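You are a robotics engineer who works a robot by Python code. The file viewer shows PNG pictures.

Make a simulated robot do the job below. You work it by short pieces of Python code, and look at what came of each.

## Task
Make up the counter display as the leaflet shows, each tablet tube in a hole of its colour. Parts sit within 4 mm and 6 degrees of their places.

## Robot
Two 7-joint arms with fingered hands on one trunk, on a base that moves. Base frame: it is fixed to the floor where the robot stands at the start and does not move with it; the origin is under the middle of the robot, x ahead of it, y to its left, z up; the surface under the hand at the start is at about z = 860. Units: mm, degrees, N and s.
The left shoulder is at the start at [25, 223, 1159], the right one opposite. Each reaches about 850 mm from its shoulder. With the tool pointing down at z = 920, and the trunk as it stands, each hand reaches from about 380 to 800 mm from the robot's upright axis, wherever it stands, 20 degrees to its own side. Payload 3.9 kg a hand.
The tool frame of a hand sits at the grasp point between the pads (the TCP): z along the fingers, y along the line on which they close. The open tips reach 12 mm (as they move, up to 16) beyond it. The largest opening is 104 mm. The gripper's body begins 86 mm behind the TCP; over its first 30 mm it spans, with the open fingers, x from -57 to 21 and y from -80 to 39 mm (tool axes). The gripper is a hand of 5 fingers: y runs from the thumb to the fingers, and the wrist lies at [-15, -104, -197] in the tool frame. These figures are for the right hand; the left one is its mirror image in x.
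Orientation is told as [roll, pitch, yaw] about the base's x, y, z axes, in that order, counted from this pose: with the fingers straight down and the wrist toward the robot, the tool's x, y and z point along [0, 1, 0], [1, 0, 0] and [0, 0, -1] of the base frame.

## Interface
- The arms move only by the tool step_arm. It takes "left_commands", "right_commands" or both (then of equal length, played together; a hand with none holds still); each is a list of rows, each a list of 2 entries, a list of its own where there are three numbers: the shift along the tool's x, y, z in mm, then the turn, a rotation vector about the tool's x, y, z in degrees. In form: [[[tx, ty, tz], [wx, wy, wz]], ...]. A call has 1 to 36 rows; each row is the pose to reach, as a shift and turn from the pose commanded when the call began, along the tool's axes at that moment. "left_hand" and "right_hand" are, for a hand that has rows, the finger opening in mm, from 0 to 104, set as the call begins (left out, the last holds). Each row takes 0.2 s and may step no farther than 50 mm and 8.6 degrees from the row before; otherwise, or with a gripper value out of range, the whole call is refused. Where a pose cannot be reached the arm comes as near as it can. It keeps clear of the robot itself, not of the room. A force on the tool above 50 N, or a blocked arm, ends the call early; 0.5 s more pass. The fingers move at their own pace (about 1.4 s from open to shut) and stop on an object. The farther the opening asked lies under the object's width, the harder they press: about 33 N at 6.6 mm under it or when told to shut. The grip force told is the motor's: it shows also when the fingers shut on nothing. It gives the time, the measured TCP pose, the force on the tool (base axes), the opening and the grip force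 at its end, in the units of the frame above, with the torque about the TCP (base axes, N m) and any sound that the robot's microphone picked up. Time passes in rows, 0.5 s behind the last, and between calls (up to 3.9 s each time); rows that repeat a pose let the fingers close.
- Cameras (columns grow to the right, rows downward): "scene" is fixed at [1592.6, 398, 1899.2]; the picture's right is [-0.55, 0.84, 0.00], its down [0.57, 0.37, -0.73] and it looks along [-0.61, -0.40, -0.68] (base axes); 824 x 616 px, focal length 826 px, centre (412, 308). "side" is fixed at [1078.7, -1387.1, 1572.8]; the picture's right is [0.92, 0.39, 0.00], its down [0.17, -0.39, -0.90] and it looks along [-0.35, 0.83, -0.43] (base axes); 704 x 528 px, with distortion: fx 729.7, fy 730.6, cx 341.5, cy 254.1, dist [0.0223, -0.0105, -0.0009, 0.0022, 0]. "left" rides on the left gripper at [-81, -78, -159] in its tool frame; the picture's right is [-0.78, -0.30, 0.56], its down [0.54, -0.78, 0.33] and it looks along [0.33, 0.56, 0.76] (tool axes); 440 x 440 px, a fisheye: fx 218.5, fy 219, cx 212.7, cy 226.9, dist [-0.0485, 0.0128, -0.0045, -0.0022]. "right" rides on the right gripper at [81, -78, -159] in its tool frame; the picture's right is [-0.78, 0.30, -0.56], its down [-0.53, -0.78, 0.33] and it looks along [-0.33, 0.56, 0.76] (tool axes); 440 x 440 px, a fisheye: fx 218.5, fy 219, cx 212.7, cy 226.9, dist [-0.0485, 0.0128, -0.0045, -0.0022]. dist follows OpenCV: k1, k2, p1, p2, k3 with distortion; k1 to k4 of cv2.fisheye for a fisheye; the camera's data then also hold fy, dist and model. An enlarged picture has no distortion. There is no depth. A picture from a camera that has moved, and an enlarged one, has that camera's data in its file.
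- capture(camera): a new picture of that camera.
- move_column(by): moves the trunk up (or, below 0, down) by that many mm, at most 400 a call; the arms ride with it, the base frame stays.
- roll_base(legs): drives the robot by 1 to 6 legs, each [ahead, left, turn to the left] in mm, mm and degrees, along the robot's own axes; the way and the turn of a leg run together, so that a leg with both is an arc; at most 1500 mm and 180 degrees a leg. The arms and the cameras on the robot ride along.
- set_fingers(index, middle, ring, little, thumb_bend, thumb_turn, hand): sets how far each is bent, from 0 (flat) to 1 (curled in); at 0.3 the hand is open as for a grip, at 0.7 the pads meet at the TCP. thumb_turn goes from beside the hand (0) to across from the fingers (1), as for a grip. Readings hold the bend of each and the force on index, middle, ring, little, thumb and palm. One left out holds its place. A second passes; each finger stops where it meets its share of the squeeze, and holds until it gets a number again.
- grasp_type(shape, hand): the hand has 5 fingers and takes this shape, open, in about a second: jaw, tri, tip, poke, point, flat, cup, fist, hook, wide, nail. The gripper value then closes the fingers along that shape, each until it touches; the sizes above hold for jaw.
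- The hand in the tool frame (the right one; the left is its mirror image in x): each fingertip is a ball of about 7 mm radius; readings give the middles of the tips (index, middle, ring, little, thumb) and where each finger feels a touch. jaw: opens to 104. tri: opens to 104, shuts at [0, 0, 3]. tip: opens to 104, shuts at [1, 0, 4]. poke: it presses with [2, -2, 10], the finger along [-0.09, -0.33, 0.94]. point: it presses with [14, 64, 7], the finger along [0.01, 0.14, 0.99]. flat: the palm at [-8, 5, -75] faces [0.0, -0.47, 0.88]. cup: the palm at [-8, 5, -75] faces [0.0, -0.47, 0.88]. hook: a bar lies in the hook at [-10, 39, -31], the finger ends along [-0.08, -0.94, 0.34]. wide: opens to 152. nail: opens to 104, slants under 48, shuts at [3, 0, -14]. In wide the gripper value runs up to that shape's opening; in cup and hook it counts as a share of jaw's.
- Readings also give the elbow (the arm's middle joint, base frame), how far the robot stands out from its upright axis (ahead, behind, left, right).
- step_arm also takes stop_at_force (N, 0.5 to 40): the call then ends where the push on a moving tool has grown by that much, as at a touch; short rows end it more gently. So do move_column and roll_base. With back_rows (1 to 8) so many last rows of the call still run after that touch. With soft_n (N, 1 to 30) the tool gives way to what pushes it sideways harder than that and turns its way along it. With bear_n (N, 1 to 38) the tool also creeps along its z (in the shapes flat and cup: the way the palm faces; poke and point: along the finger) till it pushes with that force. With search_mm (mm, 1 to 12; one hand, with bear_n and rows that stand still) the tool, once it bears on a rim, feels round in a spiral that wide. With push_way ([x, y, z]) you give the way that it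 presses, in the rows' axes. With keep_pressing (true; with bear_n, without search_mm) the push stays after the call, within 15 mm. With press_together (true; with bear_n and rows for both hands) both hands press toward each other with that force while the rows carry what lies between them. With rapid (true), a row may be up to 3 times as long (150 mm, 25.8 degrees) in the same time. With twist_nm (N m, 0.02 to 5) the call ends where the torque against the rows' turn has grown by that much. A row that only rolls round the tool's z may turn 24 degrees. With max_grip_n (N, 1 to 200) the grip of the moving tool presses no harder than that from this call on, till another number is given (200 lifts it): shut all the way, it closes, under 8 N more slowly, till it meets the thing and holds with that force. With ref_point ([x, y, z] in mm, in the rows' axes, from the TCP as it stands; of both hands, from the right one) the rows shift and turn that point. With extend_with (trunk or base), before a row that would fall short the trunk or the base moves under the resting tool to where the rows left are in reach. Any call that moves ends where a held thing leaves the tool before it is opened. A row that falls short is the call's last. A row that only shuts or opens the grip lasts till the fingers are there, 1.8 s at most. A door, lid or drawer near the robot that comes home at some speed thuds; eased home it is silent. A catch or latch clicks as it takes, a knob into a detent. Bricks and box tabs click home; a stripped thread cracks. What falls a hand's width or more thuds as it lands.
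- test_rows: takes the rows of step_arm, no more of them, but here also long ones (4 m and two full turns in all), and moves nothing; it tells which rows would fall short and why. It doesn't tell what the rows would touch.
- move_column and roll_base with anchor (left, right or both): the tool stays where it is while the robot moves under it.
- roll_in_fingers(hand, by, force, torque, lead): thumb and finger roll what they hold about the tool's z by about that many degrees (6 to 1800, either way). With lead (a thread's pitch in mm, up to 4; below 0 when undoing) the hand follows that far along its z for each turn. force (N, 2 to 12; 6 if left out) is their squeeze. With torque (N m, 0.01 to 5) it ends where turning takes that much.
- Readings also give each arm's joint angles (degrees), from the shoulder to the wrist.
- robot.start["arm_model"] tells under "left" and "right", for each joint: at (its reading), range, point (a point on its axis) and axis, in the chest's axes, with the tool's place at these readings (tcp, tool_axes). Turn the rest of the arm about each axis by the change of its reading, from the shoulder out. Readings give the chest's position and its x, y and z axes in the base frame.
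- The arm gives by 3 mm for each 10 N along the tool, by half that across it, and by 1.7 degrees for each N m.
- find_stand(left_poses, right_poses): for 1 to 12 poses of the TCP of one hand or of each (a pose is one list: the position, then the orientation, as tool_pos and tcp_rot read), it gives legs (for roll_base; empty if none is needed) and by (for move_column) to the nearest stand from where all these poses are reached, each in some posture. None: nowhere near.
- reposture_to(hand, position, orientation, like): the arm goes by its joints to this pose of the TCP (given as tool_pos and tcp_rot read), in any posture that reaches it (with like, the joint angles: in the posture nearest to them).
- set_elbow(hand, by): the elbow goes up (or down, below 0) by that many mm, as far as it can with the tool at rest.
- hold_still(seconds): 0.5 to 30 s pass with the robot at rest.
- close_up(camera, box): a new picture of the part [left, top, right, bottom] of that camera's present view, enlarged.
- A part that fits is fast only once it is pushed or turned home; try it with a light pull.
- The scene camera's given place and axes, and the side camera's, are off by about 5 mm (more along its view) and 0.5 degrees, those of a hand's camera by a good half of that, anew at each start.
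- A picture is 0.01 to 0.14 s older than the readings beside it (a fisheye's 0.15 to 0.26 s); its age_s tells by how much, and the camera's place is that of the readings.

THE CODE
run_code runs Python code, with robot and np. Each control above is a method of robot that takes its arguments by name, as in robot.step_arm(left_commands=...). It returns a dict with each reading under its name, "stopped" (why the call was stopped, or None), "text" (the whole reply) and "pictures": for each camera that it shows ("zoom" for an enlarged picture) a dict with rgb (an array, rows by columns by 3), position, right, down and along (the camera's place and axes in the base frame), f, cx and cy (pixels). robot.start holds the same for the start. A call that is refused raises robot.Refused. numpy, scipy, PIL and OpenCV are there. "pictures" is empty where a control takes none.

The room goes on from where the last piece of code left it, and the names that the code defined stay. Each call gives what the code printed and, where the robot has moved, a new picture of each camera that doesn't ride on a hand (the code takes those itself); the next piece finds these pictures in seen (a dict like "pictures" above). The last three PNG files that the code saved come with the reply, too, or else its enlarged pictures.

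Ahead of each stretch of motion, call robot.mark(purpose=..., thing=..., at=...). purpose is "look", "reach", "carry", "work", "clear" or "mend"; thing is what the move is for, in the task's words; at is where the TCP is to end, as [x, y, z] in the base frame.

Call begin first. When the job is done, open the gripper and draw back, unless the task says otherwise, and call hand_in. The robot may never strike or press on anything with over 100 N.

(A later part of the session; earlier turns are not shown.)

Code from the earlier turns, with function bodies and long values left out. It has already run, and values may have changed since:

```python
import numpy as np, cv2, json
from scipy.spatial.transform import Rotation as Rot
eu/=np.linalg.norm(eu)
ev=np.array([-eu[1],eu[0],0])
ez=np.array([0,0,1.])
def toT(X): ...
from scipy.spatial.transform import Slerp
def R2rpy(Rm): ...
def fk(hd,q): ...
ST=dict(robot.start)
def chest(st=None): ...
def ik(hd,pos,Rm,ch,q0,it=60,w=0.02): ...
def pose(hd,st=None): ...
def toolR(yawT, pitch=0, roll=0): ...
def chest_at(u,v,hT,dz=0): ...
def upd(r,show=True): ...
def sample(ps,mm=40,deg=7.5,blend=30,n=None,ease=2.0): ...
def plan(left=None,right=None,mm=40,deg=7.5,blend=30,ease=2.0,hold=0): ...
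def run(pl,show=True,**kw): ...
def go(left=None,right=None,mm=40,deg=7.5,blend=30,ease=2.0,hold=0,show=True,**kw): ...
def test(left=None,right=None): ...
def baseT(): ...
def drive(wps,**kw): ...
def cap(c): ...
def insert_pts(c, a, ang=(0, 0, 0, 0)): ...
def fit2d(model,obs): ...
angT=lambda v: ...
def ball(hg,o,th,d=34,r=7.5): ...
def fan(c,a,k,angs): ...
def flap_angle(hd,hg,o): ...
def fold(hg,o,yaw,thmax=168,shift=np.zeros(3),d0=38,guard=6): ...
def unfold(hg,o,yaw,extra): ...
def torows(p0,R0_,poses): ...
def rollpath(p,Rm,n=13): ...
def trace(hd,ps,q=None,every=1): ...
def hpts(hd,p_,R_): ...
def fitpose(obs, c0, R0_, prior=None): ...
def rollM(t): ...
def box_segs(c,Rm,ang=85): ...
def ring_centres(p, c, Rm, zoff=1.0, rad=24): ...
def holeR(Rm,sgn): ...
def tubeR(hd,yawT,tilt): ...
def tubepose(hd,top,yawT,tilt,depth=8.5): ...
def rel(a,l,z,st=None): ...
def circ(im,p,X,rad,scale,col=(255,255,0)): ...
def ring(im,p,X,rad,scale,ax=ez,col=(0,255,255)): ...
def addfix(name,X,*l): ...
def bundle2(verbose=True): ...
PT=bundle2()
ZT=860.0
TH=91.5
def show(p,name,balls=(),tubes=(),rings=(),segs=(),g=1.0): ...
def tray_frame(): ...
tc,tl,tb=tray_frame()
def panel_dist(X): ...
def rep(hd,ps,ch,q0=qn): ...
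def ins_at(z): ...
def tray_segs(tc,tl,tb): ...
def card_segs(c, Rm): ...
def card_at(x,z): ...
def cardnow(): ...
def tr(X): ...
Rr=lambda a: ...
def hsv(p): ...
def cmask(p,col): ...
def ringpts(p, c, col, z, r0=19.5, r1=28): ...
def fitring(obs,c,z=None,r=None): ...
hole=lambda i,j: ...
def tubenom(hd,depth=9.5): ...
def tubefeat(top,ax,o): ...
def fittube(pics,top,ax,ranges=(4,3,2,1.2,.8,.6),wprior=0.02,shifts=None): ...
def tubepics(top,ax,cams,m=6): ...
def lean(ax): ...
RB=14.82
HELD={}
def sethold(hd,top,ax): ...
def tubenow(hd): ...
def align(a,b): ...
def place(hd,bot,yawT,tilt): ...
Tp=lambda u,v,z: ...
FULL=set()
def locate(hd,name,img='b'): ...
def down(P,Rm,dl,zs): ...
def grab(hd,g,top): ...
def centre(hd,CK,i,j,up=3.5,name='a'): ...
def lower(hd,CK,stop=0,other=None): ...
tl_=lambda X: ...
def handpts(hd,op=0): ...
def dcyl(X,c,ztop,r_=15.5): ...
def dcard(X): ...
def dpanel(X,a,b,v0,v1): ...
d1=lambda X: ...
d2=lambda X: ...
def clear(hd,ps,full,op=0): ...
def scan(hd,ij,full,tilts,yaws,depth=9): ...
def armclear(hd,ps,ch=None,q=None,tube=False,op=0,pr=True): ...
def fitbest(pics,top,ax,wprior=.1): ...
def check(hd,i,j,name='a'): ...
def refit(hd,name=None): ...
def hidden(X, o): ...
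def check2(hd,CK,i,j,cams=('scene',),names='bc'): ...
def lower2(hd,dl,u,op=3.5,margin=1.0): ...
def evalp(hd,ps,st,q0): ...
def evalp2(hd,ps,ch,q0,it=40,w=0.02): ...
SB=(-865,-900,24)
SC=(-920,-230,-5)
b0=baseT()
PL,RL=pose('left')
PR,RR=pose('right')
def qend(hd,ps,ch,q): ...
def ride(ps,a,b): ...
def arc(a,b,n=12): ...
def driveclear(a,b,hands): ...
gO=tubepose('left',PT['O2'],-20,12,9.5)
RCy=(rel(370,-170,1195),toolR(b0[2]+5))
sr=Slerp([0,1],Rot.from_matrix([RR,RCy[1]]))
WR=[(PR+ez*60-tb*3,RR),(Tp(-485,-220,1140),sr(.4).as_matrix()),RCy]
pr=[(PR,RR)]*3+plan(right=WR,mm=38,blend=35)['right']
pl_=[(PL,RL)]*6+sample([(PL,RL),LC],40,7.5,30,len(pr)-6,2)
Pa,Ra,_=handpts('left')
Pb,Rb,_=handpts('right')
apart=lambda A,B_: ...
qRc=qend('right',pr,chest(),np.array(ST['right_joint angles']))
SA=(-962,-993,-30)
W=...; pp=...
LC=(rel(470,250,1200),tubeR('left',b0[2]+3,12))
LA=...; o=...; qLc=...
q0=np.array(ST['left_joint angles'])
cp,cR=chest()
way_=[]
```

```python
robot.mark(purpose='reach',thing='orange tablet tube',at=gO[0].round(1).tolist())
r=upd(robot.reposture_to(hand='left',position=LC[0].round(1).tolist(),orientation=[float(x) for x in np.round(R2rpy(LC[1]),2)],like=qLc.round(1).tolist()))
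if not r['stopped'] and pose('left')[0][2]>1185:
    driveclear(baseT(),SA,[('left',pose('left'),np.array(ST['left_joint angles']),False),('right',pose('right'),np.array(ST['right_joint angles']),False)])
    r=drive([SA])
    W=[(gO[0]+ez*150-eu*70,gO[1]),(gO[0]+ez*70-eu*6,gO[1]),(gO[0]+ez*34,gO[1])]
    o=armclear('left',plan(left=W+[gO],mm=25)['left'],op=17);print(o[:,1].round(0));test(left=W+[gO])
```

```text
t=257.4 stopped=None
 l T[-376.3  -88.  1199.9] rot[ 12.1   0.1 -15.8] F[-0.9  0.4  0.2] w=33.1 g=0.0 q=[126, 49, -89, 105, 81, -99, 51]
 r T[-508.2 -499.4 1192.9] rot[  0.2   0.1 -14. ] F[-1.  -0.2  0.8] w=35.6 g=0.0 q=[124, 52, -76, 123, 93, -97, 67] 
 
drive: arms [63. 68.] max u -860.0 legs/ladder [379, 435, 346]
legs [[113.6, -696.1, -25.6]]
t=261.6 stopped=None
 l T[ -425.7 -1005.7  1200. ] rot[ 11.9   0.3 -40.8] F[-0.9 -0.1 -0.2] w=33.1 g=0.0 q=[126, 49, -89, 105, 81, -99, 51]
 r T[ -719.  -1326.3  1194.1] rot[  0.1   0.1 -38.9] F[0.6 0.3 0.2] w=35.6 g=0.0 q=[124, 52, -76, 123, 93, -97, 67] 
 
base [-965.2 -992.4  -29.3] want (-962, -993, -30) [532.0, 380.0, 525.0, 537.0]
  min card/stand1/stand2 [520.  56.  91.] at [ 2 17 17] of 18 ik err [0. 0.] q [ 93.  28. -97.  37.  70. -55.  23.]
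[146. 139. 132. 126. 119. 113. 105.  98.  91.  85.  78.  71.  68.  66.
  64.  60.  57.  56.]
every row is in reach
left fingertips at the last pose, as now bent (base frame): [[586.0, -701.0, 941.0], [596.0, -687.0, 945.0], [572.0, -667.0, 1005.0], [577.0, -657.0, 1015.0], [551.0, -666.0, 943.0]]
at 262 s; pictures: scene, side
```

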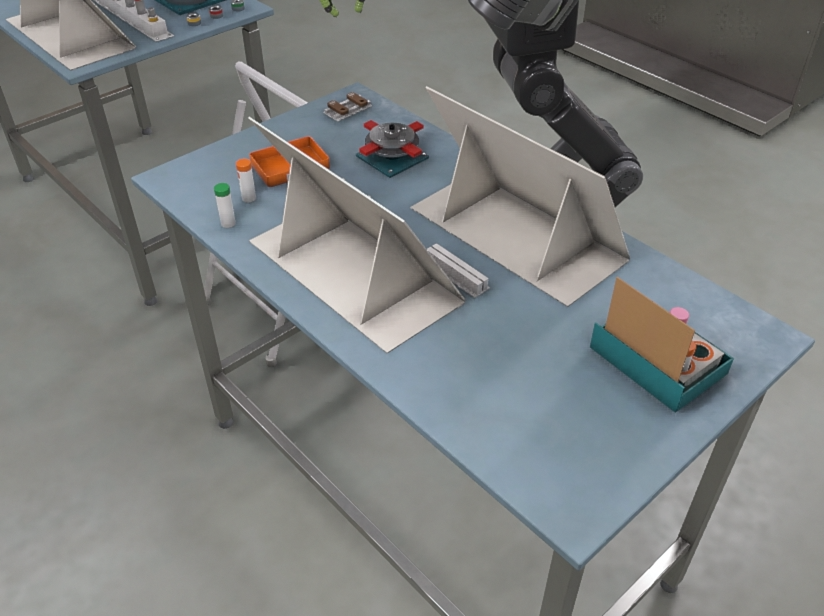

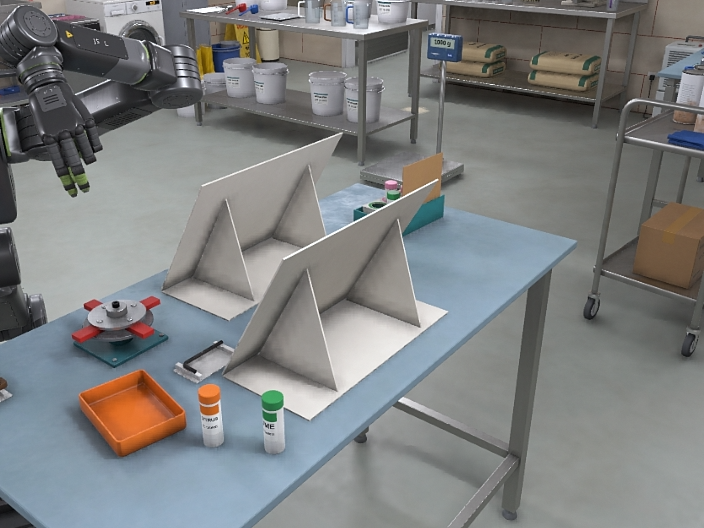

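```python
r=go(left=W,mm=36,blend=40,ease=2.5,left_hand=56)
X=locate('left','O2','a')
gO=tubepose('left',X*.6+PT['O2']*.4,-20,12,10)
o=armclear('left',plan(left=[gO],mm=10)['left'],op=17);print(toT(ST['left_elbow']))
```

```text
t=265.4 stopped=None
 l T[ -145.7 -1022.7   980.3] rot[ 12.   -0.2 -34.8] F[ 0.6 -0.6  0.2] w=54.1 g=0.0 q=[96, 29, -96, 39, 70, -58, 22]
 r T[ -719.3 -1326.   1192.5] rot[  0.2   0.1 -38.9] F[ 0.6 -0.2 -0.2] w=35.6 g=0.1 q=[124, 52, -76, 123, 93, -97, 67] 
 
O2 fit [ -147.2 -1019.5   951. ] [0.1 0.1] [81] 0.05 -> on known height [ -147.6 -1019.7   951.5] was [ -146.2 -1022.    951.5]
  min card/stand1/stand2 [587.  54.  90.] at [5 5 5] of 6 ik err [0. 0.] q [ 93.  29. -97.  38.  70. -55.  24.]
[-505.  -832.9 1178.5]
at 265 s; pictures: scene, side, a.png
```

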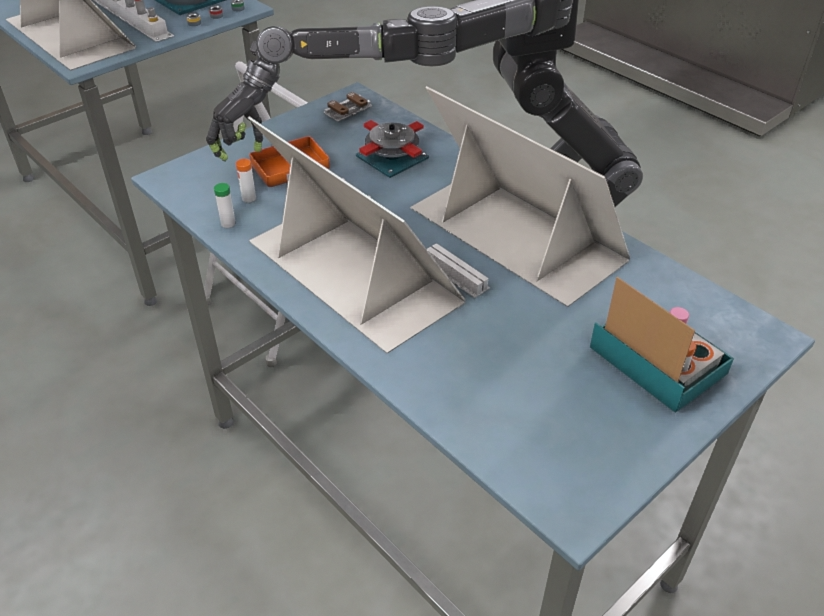

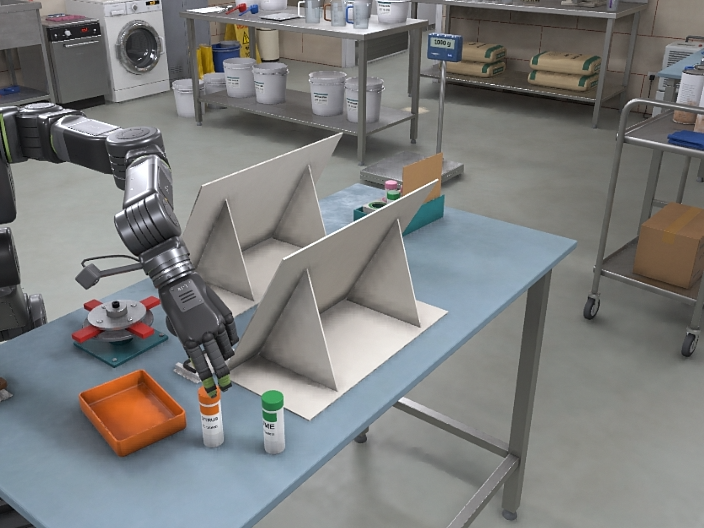

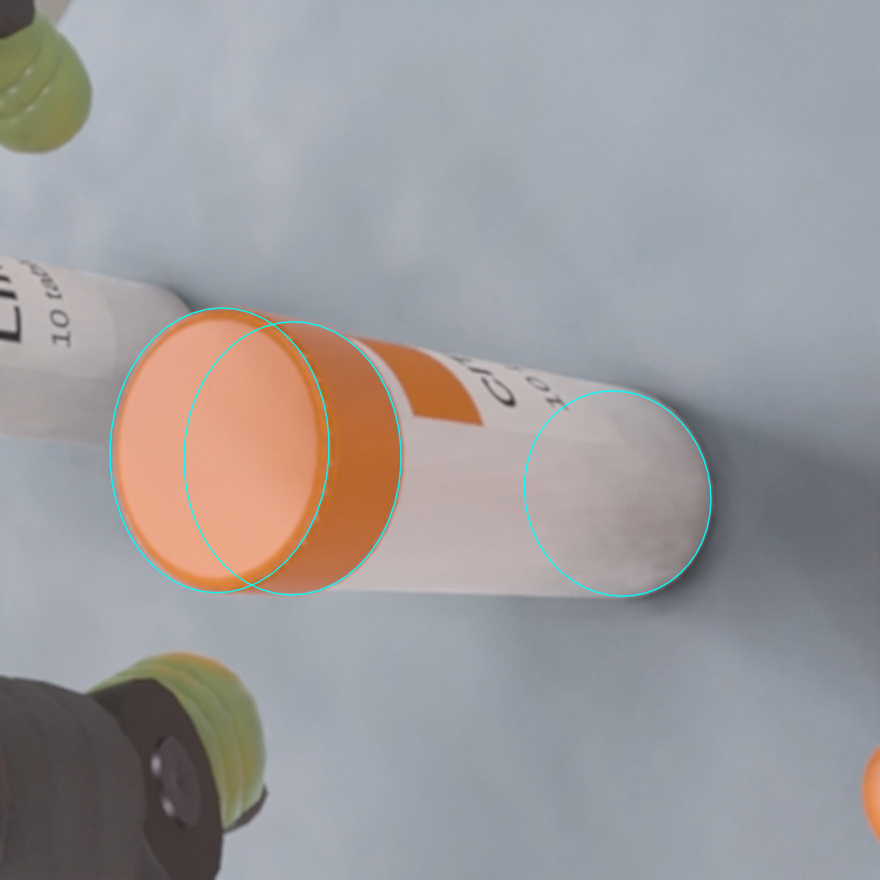

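```python
r=grab('left',gO,X)
bA=baseT();PL,RL=pose('left');qL0=np.array(ST['left_joint angles']);qR0=np.array(ST['right_joint angles'])
for a_,l_,z_,y_ in[(350,200,1120,-30),(370,170,1130,-45),(470,220,1250,-20)]:
    LC=(rel(a_,l_,z_),tubeR('left',bA[2]+y_,12));sl=Slerp([0,1],Rot.from_matrix([RL,LC[1]]))
    W=[(PL+ez*130-eu*10,RL),(Tp(-330,-1020,max(1140,z_-30)),sl(.35).as_matrix()),LC]
    pp=plan(left=W,mm=25,blend=45)['left'];print(a_,l_,z_,y_,toT(LC[0]));armclear('left',pp,tube=True);q=qend('left',pp,chest(),qL0)
    driveclear(bA,SB,[('left',LC,q,True),('right',pose('right'),qR0,False)]);driveclear(SB,SC,[('left',ride(LC,bA,SB),q,True)])
    gL=tubepose('left',hole(1,-1)+ez*147,-142,12,10);p2=sample([ride(LC,bA,SC),(gL[0]+ez*50,gL[1]),gL,(gL[0]-ez*54,gL[1])],25,7.5,30)
    armclear('left',p2,chest_at(*SC),q,tube=True)
```

```text
at [ -148.5 -1021.3   944.1] want [ -147.2 -1021.3   944.9]
t=268.5 stopped=None
 l T[ -146.5 -1020.7   945.6] rot[ 12.2   0.  -34.8] F[-0.6 -0.4  0.2] w=24.4 g=6.8 q=[93, 29, -96, 40, 69, -56, 24]
 r T[ -719.3 -1326.   1192.4] rot[  0.2   0.1 -38.9] F[0.  0.2 0.5] w=35.6 g=0.1 q=[124, 52, -76, 123, 93, -97, 67] 
 
[4.0, 3.6, 0.1, 0.1, 7.2, 0.1] [[-9.1, 18.8, 4.1], [9.6, 18.2, 4.2], [24.6, -7.1, -61.7], [36.5, -8.7, -68.1], [-0.1, -20.8, 2.9]]
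held left [ 1.8 -1.3 -5.7] [ 0.2  0.  -1. ] lean [0. 0.]
350 200 1120 -30 [-562.1 -989.3 1120. ]
  min card/stand1/stand2 [452.  54.  90.] at [23  0  0] of 24 ik err [0. 0.] q [122.  65. -83. 138.  90. -84.  42.]
drive: arms [ 49. 117.] max u -865.0 legs/ladder [896, 403, 347]
drive: arms [117.] max u -865.0 legs/ladder [384, 415, 415]
  min card/stand1/stand2 [ 54. 193. 409.] at [17 14 19] of 20 ik err [0. 0.] q [  87.   41.  -83.   76.  124.  -89. -106.]
370 170 1130 -45 [ -559.3 -1025.2  1130. ]
  min card/stand1/stand2 [461.  54.  91.] at [20  0  0] of 23 ik err [0. 0.] q [119.  61. -81. 131.  94. -77.  26.]
drive: arms [ 39. 117.] max u -865.0 legs/ladder [896, 403, 347]
drive: arms [95.] max u -865.0 legs/ladder [384, 415, 415]
  min card/stand1/stand2 [ 54. 192. 409.] at [15 11 17] of 18 ik err [0. 0.] q [  86.   41.  -81.   76.  123.  -90. -105.]
470 220 1250 -20 [ -447.6 -1030.5  1250. ]
  min card/stand1/stand2 [530.  54.  90.] at [20  0  0] of 21 ik err [0. 0.] q [127.  48. -82. 100.  90. -93.  29.]
drive: arms [ 31. 117.] max u -865.0 legs/ladder [896, 403, 347]
drive: arms [87.] max u -865.0 legs/ladder [384, 415, 415]
  min card/stand1/stand2 [ 54. 193. 409.] at [18 15 20] of 21 ik err [0. 0.] q [  84.   40.  -77.   76.  120.  -92. -104.]
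at 269 s; pictures: scene, side
```

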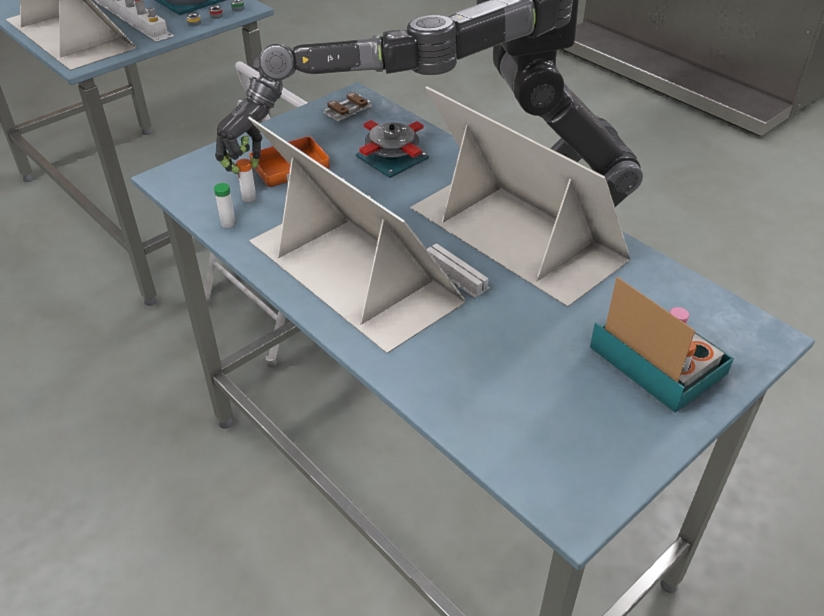

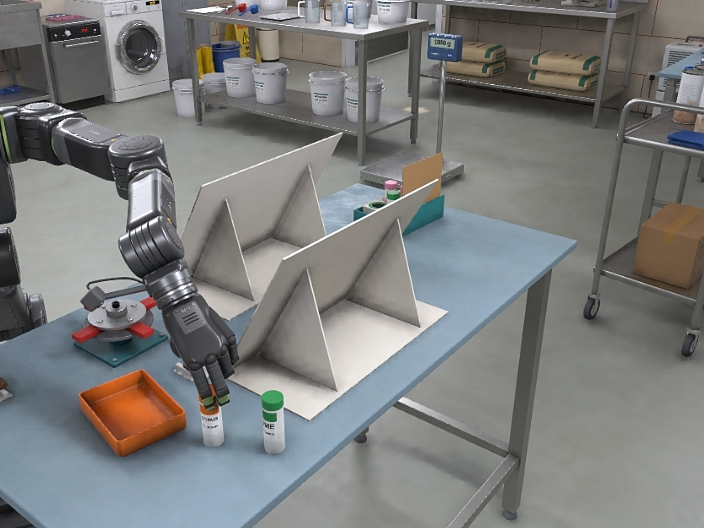

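```python
LC=(rel(355,205,1135),tubeR('left',bA[2]-30,12));sl=Slerp([0,1],Rot.from_matrix([RL,LC[1]]))
W=[(PL+ez*130-eu*10,RL),(Tp(-330,-1020,1140),sl(.35).as_matrix()),LC]
if 'every row is in reach' in test(left=W):
    robot.mark(purpose='carry',thing='orange tablet tube',at=LC[0].round(1).tolist())
    r=go(left=W,mm=38,blend=45,ease=2.5)
    if not r['stopped']:
        refit('left','b')
        driveclear(baseT(),SB,[('left',pose('left'),np.array(ST['left_joint angles']),True),('right',pose('right'),np.array(ST['right_joint angles']),False)])
        gG=tubepose('right',PT['G2'],24,0,10)
        robot.mark(purpose='reach',thing='green tablet tube',at=gG[0].round(1).tolist())
        r=drive([SB])
        W=[(Tp(-200,-995,1120),gG[1]),(gG[0]+ez*75-eu*12-ev*3,gG[1]),(gG[0]+ez*34,gG[1])]
        o=armclear('right',plan(right=W+[gG],mm=25)['right'],op=17)
        if not r['stopped'] and 'every row is in reach' in test(right=W+[gG]) and o[:,:3].min()>30:
            r=go(right=W,mm=38,blend=40,ease=2.5,right_hand=56)
            X=locate('right','G2','a')
```

```text
every row is in reach
left fingertips at the last pose, as now bent (base frame): [[181.0, -565.0, 1130.0], [197.0, -560.0, 1134.0], [191.0, -536.0, 1203.0], [201.0, -532.0, 1210.0], [178.0, -525.0, 1133.0]]
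t=273.1 stopped=None
 l T[-556.1 -990.7 1136.7] rot[ 11.9   0.1 -73.7] F[ 0.2  0.2 -0.5] w=23.2 g=7.6 q=[124, 64, -83, 135, 92, -85, 40]
 r T[ -719.2 -1326.6  1193. ] rot[  0.1   0.  -39. ] F[0.4 0.  0.4] w=35.6 g=0.0 q=[123, 52, -76, 123, 93, -97, 67] 
 
refit [76] 0.08
held left [ 2.7 -0.8 -3.6] [ 0.2  0.  -1. ] lean [-0.8 -1.6]
drive: arms [ 51. 118.] max u -865.0 legs/ladder [896, 403, 347]
legs [[99.3, 100.5, 53.3]]
t=276.0 stopped=None
 l T[-620.5 -578.1 1136.5] rot[ 12.    0.  -20.7] F[-0.3 -0.2 -1.2] w=23.6 g=6.9 q=[124, 64, -83, 135, 92, -85, 40]
 r T[-449.8 -910.7 1193.3] rot[ 0.2  0.1 14. ] F[-0.3  0.1 -0.2] w=35.6 g=0.1 q=[124, 52, -76, 123, 93, -97, 67] 
 
base [-858.9 -902.5   23.5] want (-865, -900, 24) [434.0, 380.0, 573.0, 539.0]
  min card/stand1/stand2 [668. 128.  49.] at [ 0  0 15] of 22 ik err [0. 0.] q [ 89.  39. -85.  44.  82. -53.   6.]
every row is in reach
right fingertips at the last pose, as now bent (base frame): [[682.0, -644.0, 942.0], [685.0, -662.0, 942.0], [657.0, -682.0, 1002.0], [658.0, -693.0, 1008.0], [635.0, -661.0, 942.0]]
t=280.2 stopped=None
 l T[-618.6 -576.9 1136.6] rot[ 11.9   0.1 -20.7] F[-0.2 -0.5 -0.6] w=23.7 g=6.8 q=[124, 64, -83, 135, 92, -84, 40]
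 r T[ -66.8 -978.2  978.5] rot[-0.2 -0.1  9.3] F[-0.4  0.4  0.4] w=55.4 g=0.0 q=[91, 40, -83, 47, 80, -57, 8] 
 
G2 fit [ -67.8 -977.3  951.4] [ 0.2 -0.1] [73] 0.05 -> on known height [ -67.9 -977.3  951.5] was [ -65.  -977.3  951.5]
at 280 s; pictures: scene, side, b.png, a.png
```

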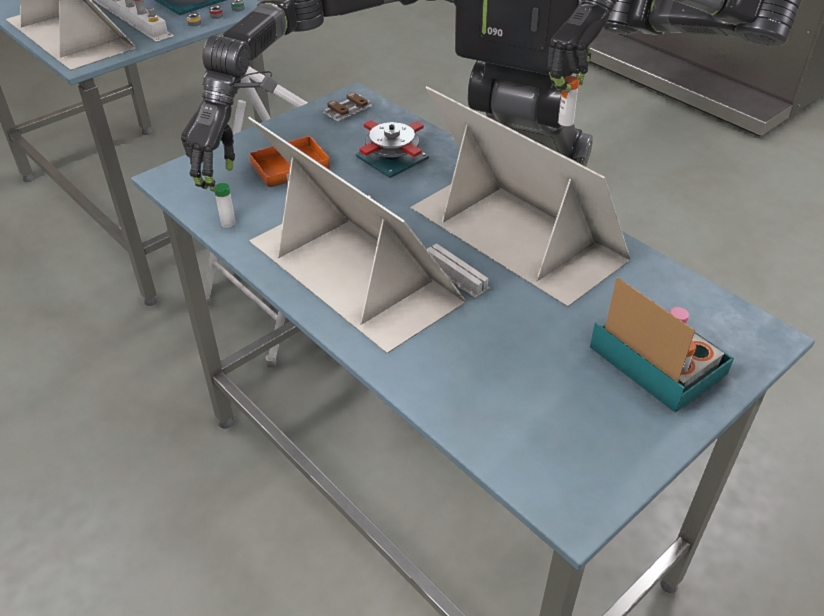

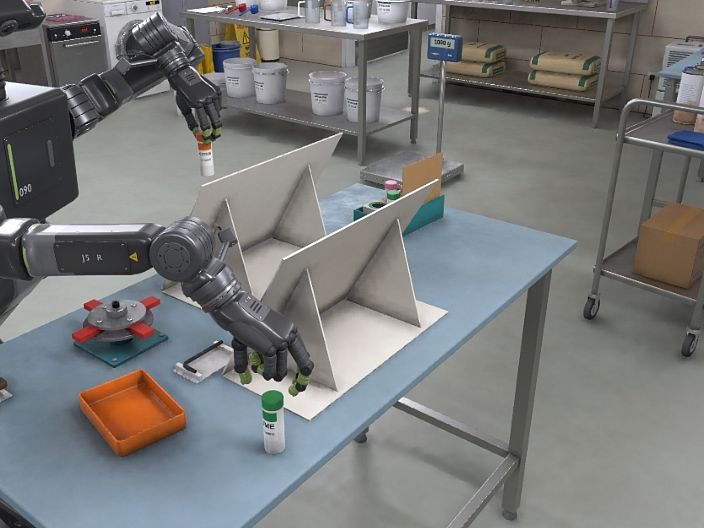

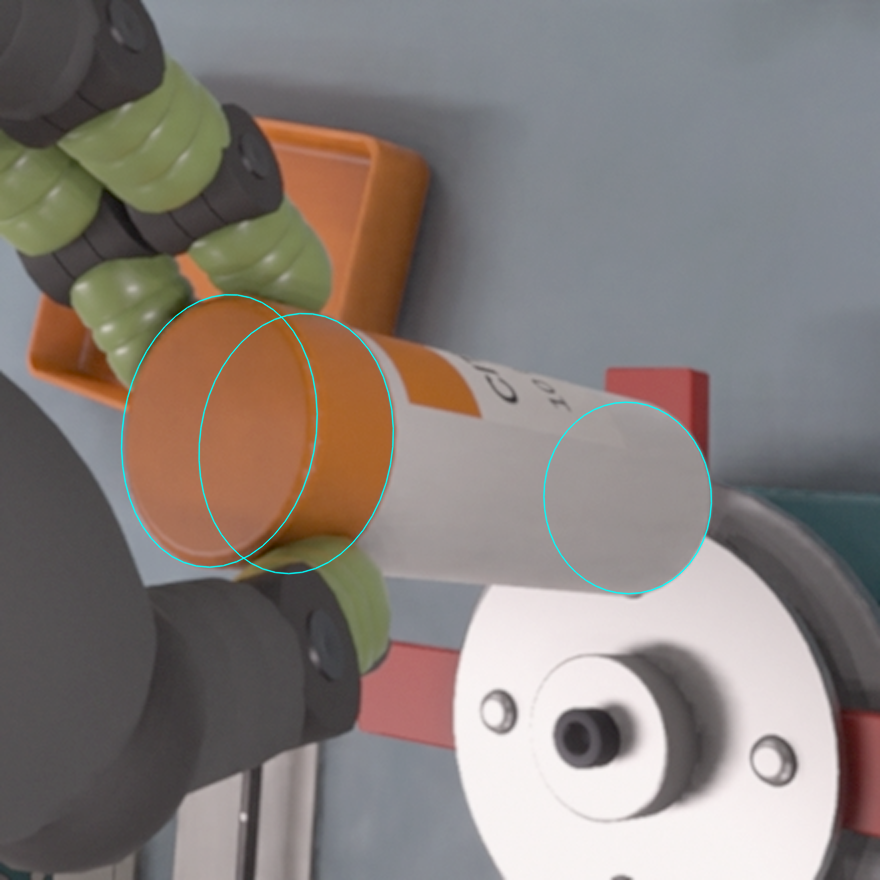

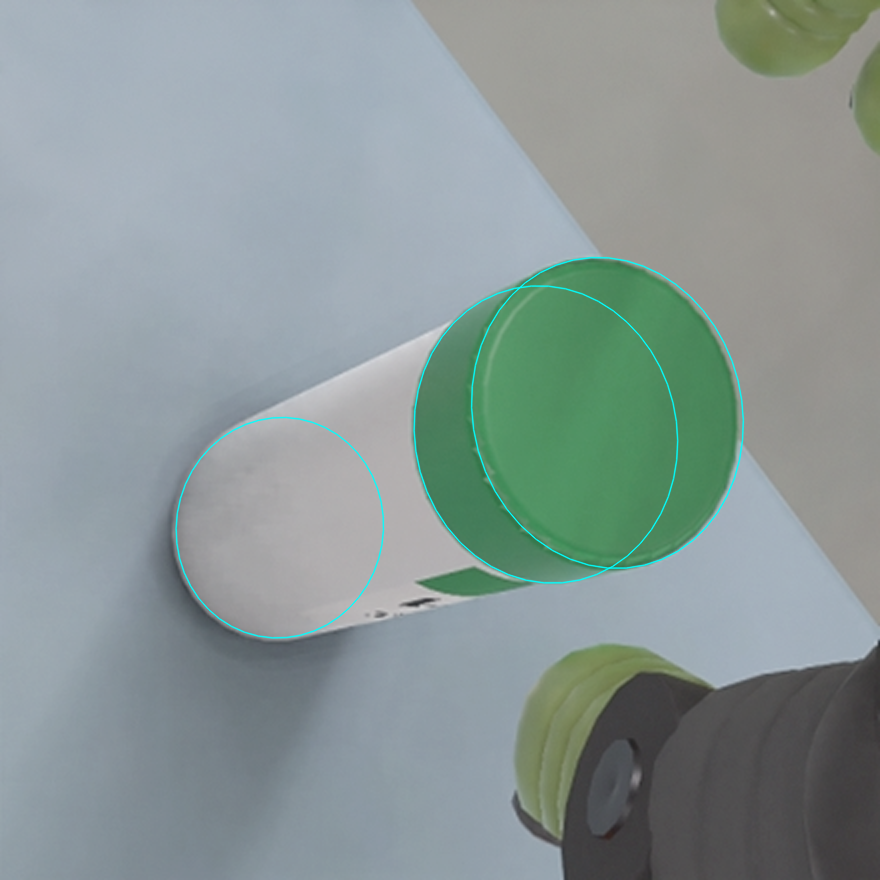

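```python
gG=tubepose('right',X*.6+PT['G2']*.4,24,0,10)
r=grab('right',gG,X)
bB=baseT();PR,RR=pose('right');qR0=np.array(ST['right_joint angles']);qL0=np.array(ST['left_joint angles'])
SM=(-925,-800,4)
for a_,l_,z_,y_ in[(335,-190,1135,25),(345,-170,1130,35)]:
    RC=(rel(a_,l_,z_),toolR(bB[2]+y_));sl=Slerp([0,1],Rot.from_matrix([RR,RC[1]]))
    W=[(PR+ez*110-eu*15-ev*10,RR),(Tp(-260,-1000,1120),sl(.35).as_matrix()),RC]
    pp=plan(right=W,mm=25,blend=45)['right'];print(a_,l_,z_,y_,toT(RC[0]));armclear('right',pp,tube=True);q=qend('right',pp,chest(),qR0);test(right=W)
    driveclear(bB,SM,[('right',RC,q,True),('left',pose('left'),qL0,True)]);driveclear(SM,SC,[('right',ride(RC,bB,SM),q,True),('left',ride(pose('left'),bB,SM),qL0,True)])
    print('R at SC',toT(ride(RC,bB,SC)[0]),'L',toT(ride(pose('left'),bB,SC)[0]),'apart',apart([pose('left')],[RC]))
```

```text
at [ -66.3 -975.6  945.2] want [ -66.7 -977.3  945. ]
t=283.5 stopped=None
 l T[-618.5 -576.8 1136.6] rot[ 11.9   0.1 -20.7] F[ 0.1  0.2 -0.5] w=23.6 g=6.9 q=[125, 64, -83, 135, 92, -85, 40]
 r T[ -66.1 -976.   945.3] rot[-0.2  0.1  9.4] F[ 0.   0.5 -0.1] w=23.2 g=5.7 q=[89, 40, -85, 47, 81, -53, 8] 
 
[3.1, 2.9, 0.0, 0.0, 5.7, 0.0] [[8.9, 17.9, 4.8], [-8.8, 17.9, 3.5], [-24.0, -7.3, -63.7], [-36.4, -7.7, -67.8], [0.5, -21.4, 2.9]]
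held right [-0.5 -2.2 -6.2] [-0. -0. -1.] lean [0. 0.]
335 -190 1135 25 [-475.9 -943.2 1135. ]
  min card/stand1/stand2 [690. 140.  53.] at [22 22  4] of 23 ik err [0. 0.] q [116.  67. -74. 135.  97. -84.  47.]
every row is in reach
right fingertips at the last pose, as now bent (base frame): [[280.0, -505.0, 1130.0], [290.0, -520.0, 1130.0], [277.0, -547.0, 1197.0], [284.0, -557.0, 1202.0], [252.0, -535.0, 1131.0]]
drive: arms [132.  93.] max u -859.0 legs/ladder [825, 409, 412]
drive: arms [98. 88.] max u -920.0 legs/ladder [384, 529, 522]
R at SC [-602.8 -448.5 1135. ] L [-553.4  -58.5 1136.6] apart 238
345 -170 1130 35 [-474.7 -920.8 1130. ]
  min card/stand1/stand2 [666. 116.  53.] at [22 22  4] of 23 ik err [0. 0.] q [113.  65. -74. 132.  98. -79.  37.]
every row is in reach
right fingertips at the last pose, as now bent (base frame): [[283.0, -483.0, 1125.0], [296.0, -496.0, 1125.0], [288.0, -524.0, 1192.0], [296.0, -533.0, 1197.0], [261.0, -517.0, 1126.0]]
drive: arms [108.  93.] max u -859.0 legs/ladder [825, 409, 412]
drive: arms [87. 88.] max u -920.0 legs/ladder [384, 529, 522]
R at SC [-591.1 -429.4 1130. ] L [-553.4  -58.5 1136.6] apart 237
at 284 s; pictures: scene, side
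```

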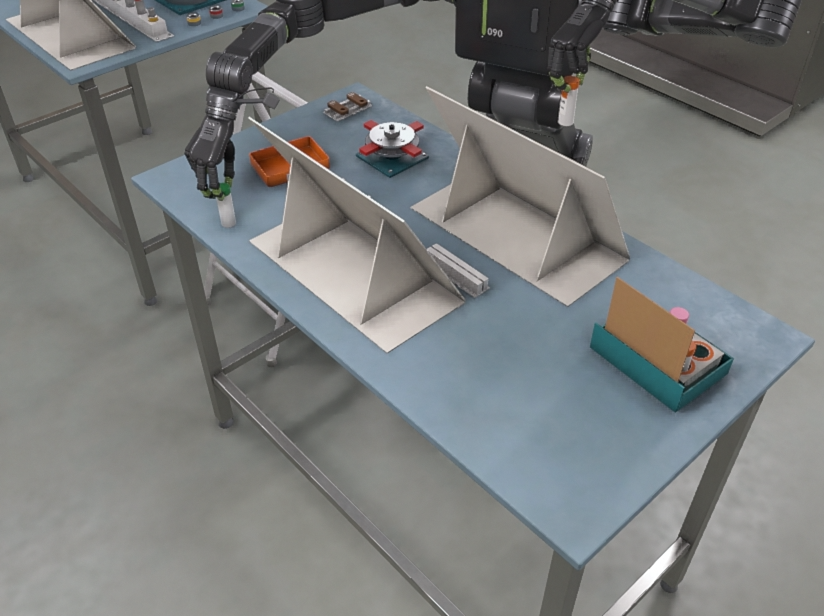

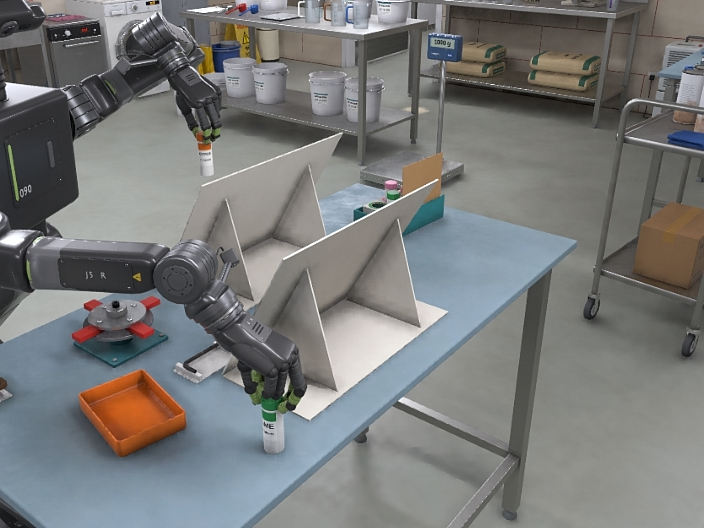

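```python
RC=(rel(335,-185,1135),toolR(bB[2]+30));sl=Slerp([0,1],Rot.from_matrix([RR,RC[1]]))
W=[(PR+ez*110-eu*15-ev*10,RR),(Tp(-260,-1000,1120),sl(.35).as_matrix()),RC]
robot.mark(purpose='carry',thing='green tablet tube',at=RC[0].round(1).tolist())
r=go(right=W,mm=38,blend=45,ease=2.5)
refit('right','a')
b_=baseT();m=min(armclear(hd,[ride(pose(hd),b_,st)],chest_at(*st),None,tube=True,pr=False)[0,:3].min() for st in arc(b_,SC,25) for hd in('left','right'));print('one arc clearance',m)
driveclear(b_,SC,[(hd,pose(hd),np.array(ST[hd+'_joint angles']),True) for hd in('left','right')])
if not r['stopped']:
    L1=place('left',hole(1,-1)+ez*56,-143,12)
    robot.mark(purpose='carry',thing='orange tablet tube',at=L1[0].round(1).tolist())
    r=drive([SC] if m>55 else [SM,SC])
    refit('left');refit('right')
    PL,RL=pose('left');L1=place('left',hole(1,-1)+ez*56,-143,12);sl=Slerp([0,1],Rot.from_matrix([RL,L1[1]]))
    W=[(L1[0]+ez*60-tb*20+tl*8,sl(.85).as_matrix()),(L1[0]+ez*25,L1[1]),L1]
    pl_=plan(left=W,mm=30,deg=8,blend=25,ease=2.5)['left'];o=armclear('left',pl_,tube=True)
    print('tube bottom vs neighbours',round(min((dcyl(np.array([w[0]+w[1]@(HELD['left'][0]-HELD['left'][1]*TH)]),hole(*k),ZT+93.5)-15)[0] for w in pl_ for k in FULL),1))
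    t=test(left=W+[(L1[0]-ez*54,L1[1])])
    if not r['stopped'] and 'every row is in reach' in t and o[:,:3].min()>20:
        r=run({'left':pl_})
        CK=check('left',1,-1);CK2=check2('left',CK,1,-1,('scene','side'))
```

```text
t=288.1 stopped=None
 l T[-620.4 -576.3 1137.3] rot[ 12.    0.  -20.7] F[ 0.4 -0.4 -0.5] w=24.1 g=6.8 q=[124, 64, -83, 135, 92, -84, 40]
 r T[-478.7 -940.5 1135.5] rot[-0.2 -0.4 39.1] F[ 0.2  0.2 -0.4] w=22.4 g=7.6 q=[116, 67, -74, 134, 98, -81, 41] 
 
Traceback (most recent call last):
  File "code130", line 5, in <module>
    refit('right','a')
    ~~~~~^^^^^^^^^^^^^
  File "code109", line 30, in refit
    t,a,n_,e_=fitbest([pt],top,ax);print('refit',n_,e_);sethold(hd,t,a)
              ~~~~~~~^^^^^^^^^^^^^
  File "code109", line 6, in fitbest
    o=fittube(pics,top+rt*d[0]+dn*d[1],ax,ranges=(3,2,1.2,.8,.5),wprior=wprior)
  File "code92", line 5, in tubefeat
    th=np.arccos(r_/D)
                 ~~^~
ValueError: setting an array element with a sequence. The requested array has an inhomogeneous shape after 2 dimensions. The detected shape was (2, 3) + inhomogeneous part.
at 288 s; pictures: scene, side, 752_zoom.png
```

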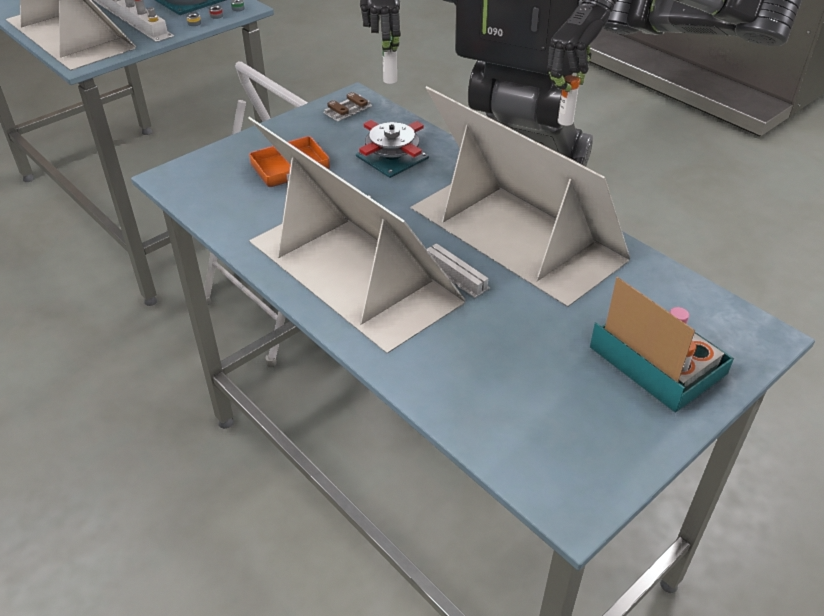

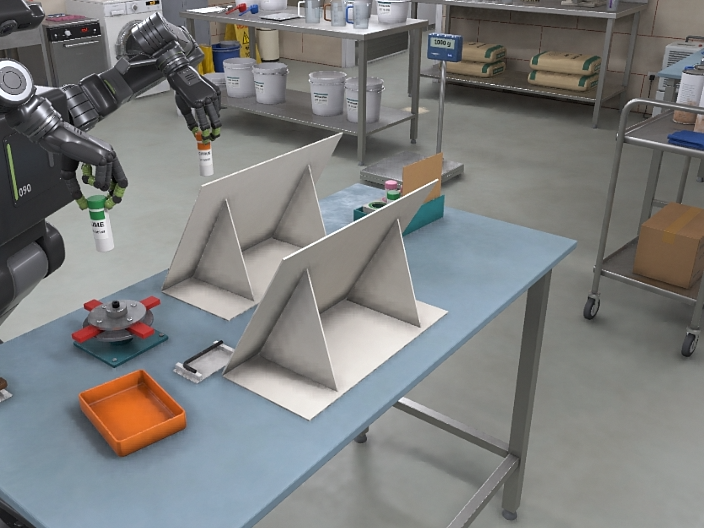

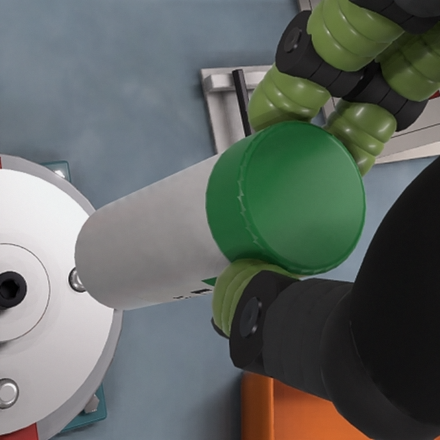

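```python
RC=15.5;assert RB==14.82
refit('right')
b_=baseT();m=min(armclear(hd,[ride(pose(hd),b_,st)],chest_at(*st),None,tube=True,pr=False)[0,:3].min() for st in arc(b_,SC,25) for hd in('left','right'));print('one arc clearance',m)
driveclear(b_,SC,[(hd,pose(hd),np.array(ST[hd+'_joint angles']),True) for hd in('left','right')])
L1=place('left',hole(1,-1)+ez*56,-143,12)
robot.mark(purpose='carry',thing='orange tablet tube',at=L1[0].round(1).tolist())
r=drive([SC] if m>55 else [SM,SC])
refit('left');refit('right')
PL,RL=pose('left');L1=place('left',hole(1,-1)+ez*56,-143,12);sl=Slerp([0,1],Rot.from_matrix([RL,L1[1]]))
W=[(L1[0]+ez*60-tb*20+tl*8,sl(.85).as_matrix()),(L1[0]+ez*25,L1[1]),L1]
pl_=plan(left=W,mm=30,deg=8,blend=25,ease=2.5)['left'];o=armclear('left',pl_,tube=True)
print('tube bottom vs neighbours',round(min((dcyl(np.array([w[0]+w[1]@(HELD['left'][0]-HELD['left'][1]*TH)]),hole(*k),ZT+93.5)-15)[0] for w in pl_ for k in FULL),1))
t=test(left=W+[(L1[0]-ez*54,L1[1])])
if not r['stopped'] and 'every row is in reach' in t and o[:,:3].min()>20:
    r=run({'left':pl_})
    CK=check('left',1,-1);CK2=check2('left',CK,1,-1,('scene','side'))
```

```text
refit [66] 0.07
held right [-0.  -0.8 -2.6] [-0. -0. -1.] lean [-0.2 -1. ]
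one arc clearance 57.28660216844196
drive: arms [120.  60.] max u -859.0 legs/ladder [384, 409, 412]
legs [[48.3, 680.6, -28.5]]
t=292.1 stopped=None
 l T[-553.8  -60.3 1135.3] rot[ 12.    0.  -49.4] F[ 1.  -0.1 -1. ] w=22.4 g=7.4 q=[124, 64, -83, 135, 92, -84, 40]
 r T[-605.7 -447.6 1133.3] rot[-0.1 -0.5 10.5] F[ 0.7  0.1 -1. ] w=22.9 g=7.4 q=[115, 68, -74, 134, 98, -81, 41] 
 
base [-920.2 -234.6   -5.1] want (-920, -230, -5) [403.0, 380.0, 572.0, 587.0]
refit [76] 0.09
held left [ 1.   0.1 -7.7] [ 0.2 -0.  -1. ] lean [-0.7  0.1]
refit [60] 0.06
held right [-0.4 -0.4 -5.6] [-0.  0. -1.] lean [0.3 0.1]
  min card/stand1/stand2 [ 54. 193. 421.] at [16 14 16] of 17 ik err [0. 0.] q [  93.   40.  -83.   75.  126.  -94. -104.]
tube bottom vs neighbours 17.5
every row is in reach
left fingertips at the last pose, as now bent (base frame): [[520.0, 282.0, 940.0], [527.0, 266.0, 944.0], [546.0, 272.0, 1016.0], [552.0, 263.0, 1023.0], [560.0, 289.0, 944.0]]
t=296.5 stopped=None
 l T[-418.4 -100.3 1000.8] rot[  11.6    0.7 -157.4] F[-0.3  0.6 -0.7] w=22.7 g=7.1 q=[93, 40, -82, 76, 126, -94, -102]
 r T[-602.4 -446.9 1133.9] rot[-0.1 -0.4 10.6] F[-1.  -0.1 -1. ] w=23.5 g=6.9 q=[116, 67, -73, 134, 99, -82, 41] 
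 
  hole 1 -1 54 [ 1.4 -1.6] 0.05
tube fit [64] 0.08 moved in hand [ 4.8 -3.2 -2.1] lean [-1.4  1.4] | bottom - hole (back,left,up) [ 4.  -1.7  6.2]
joint fit [144] 0.1 lean [-1.6  1.7] bottom - hole [ 4.1 -1.8  6.4]
at 296 s; pictures: scene, side, a.png, b.png, c.png
```

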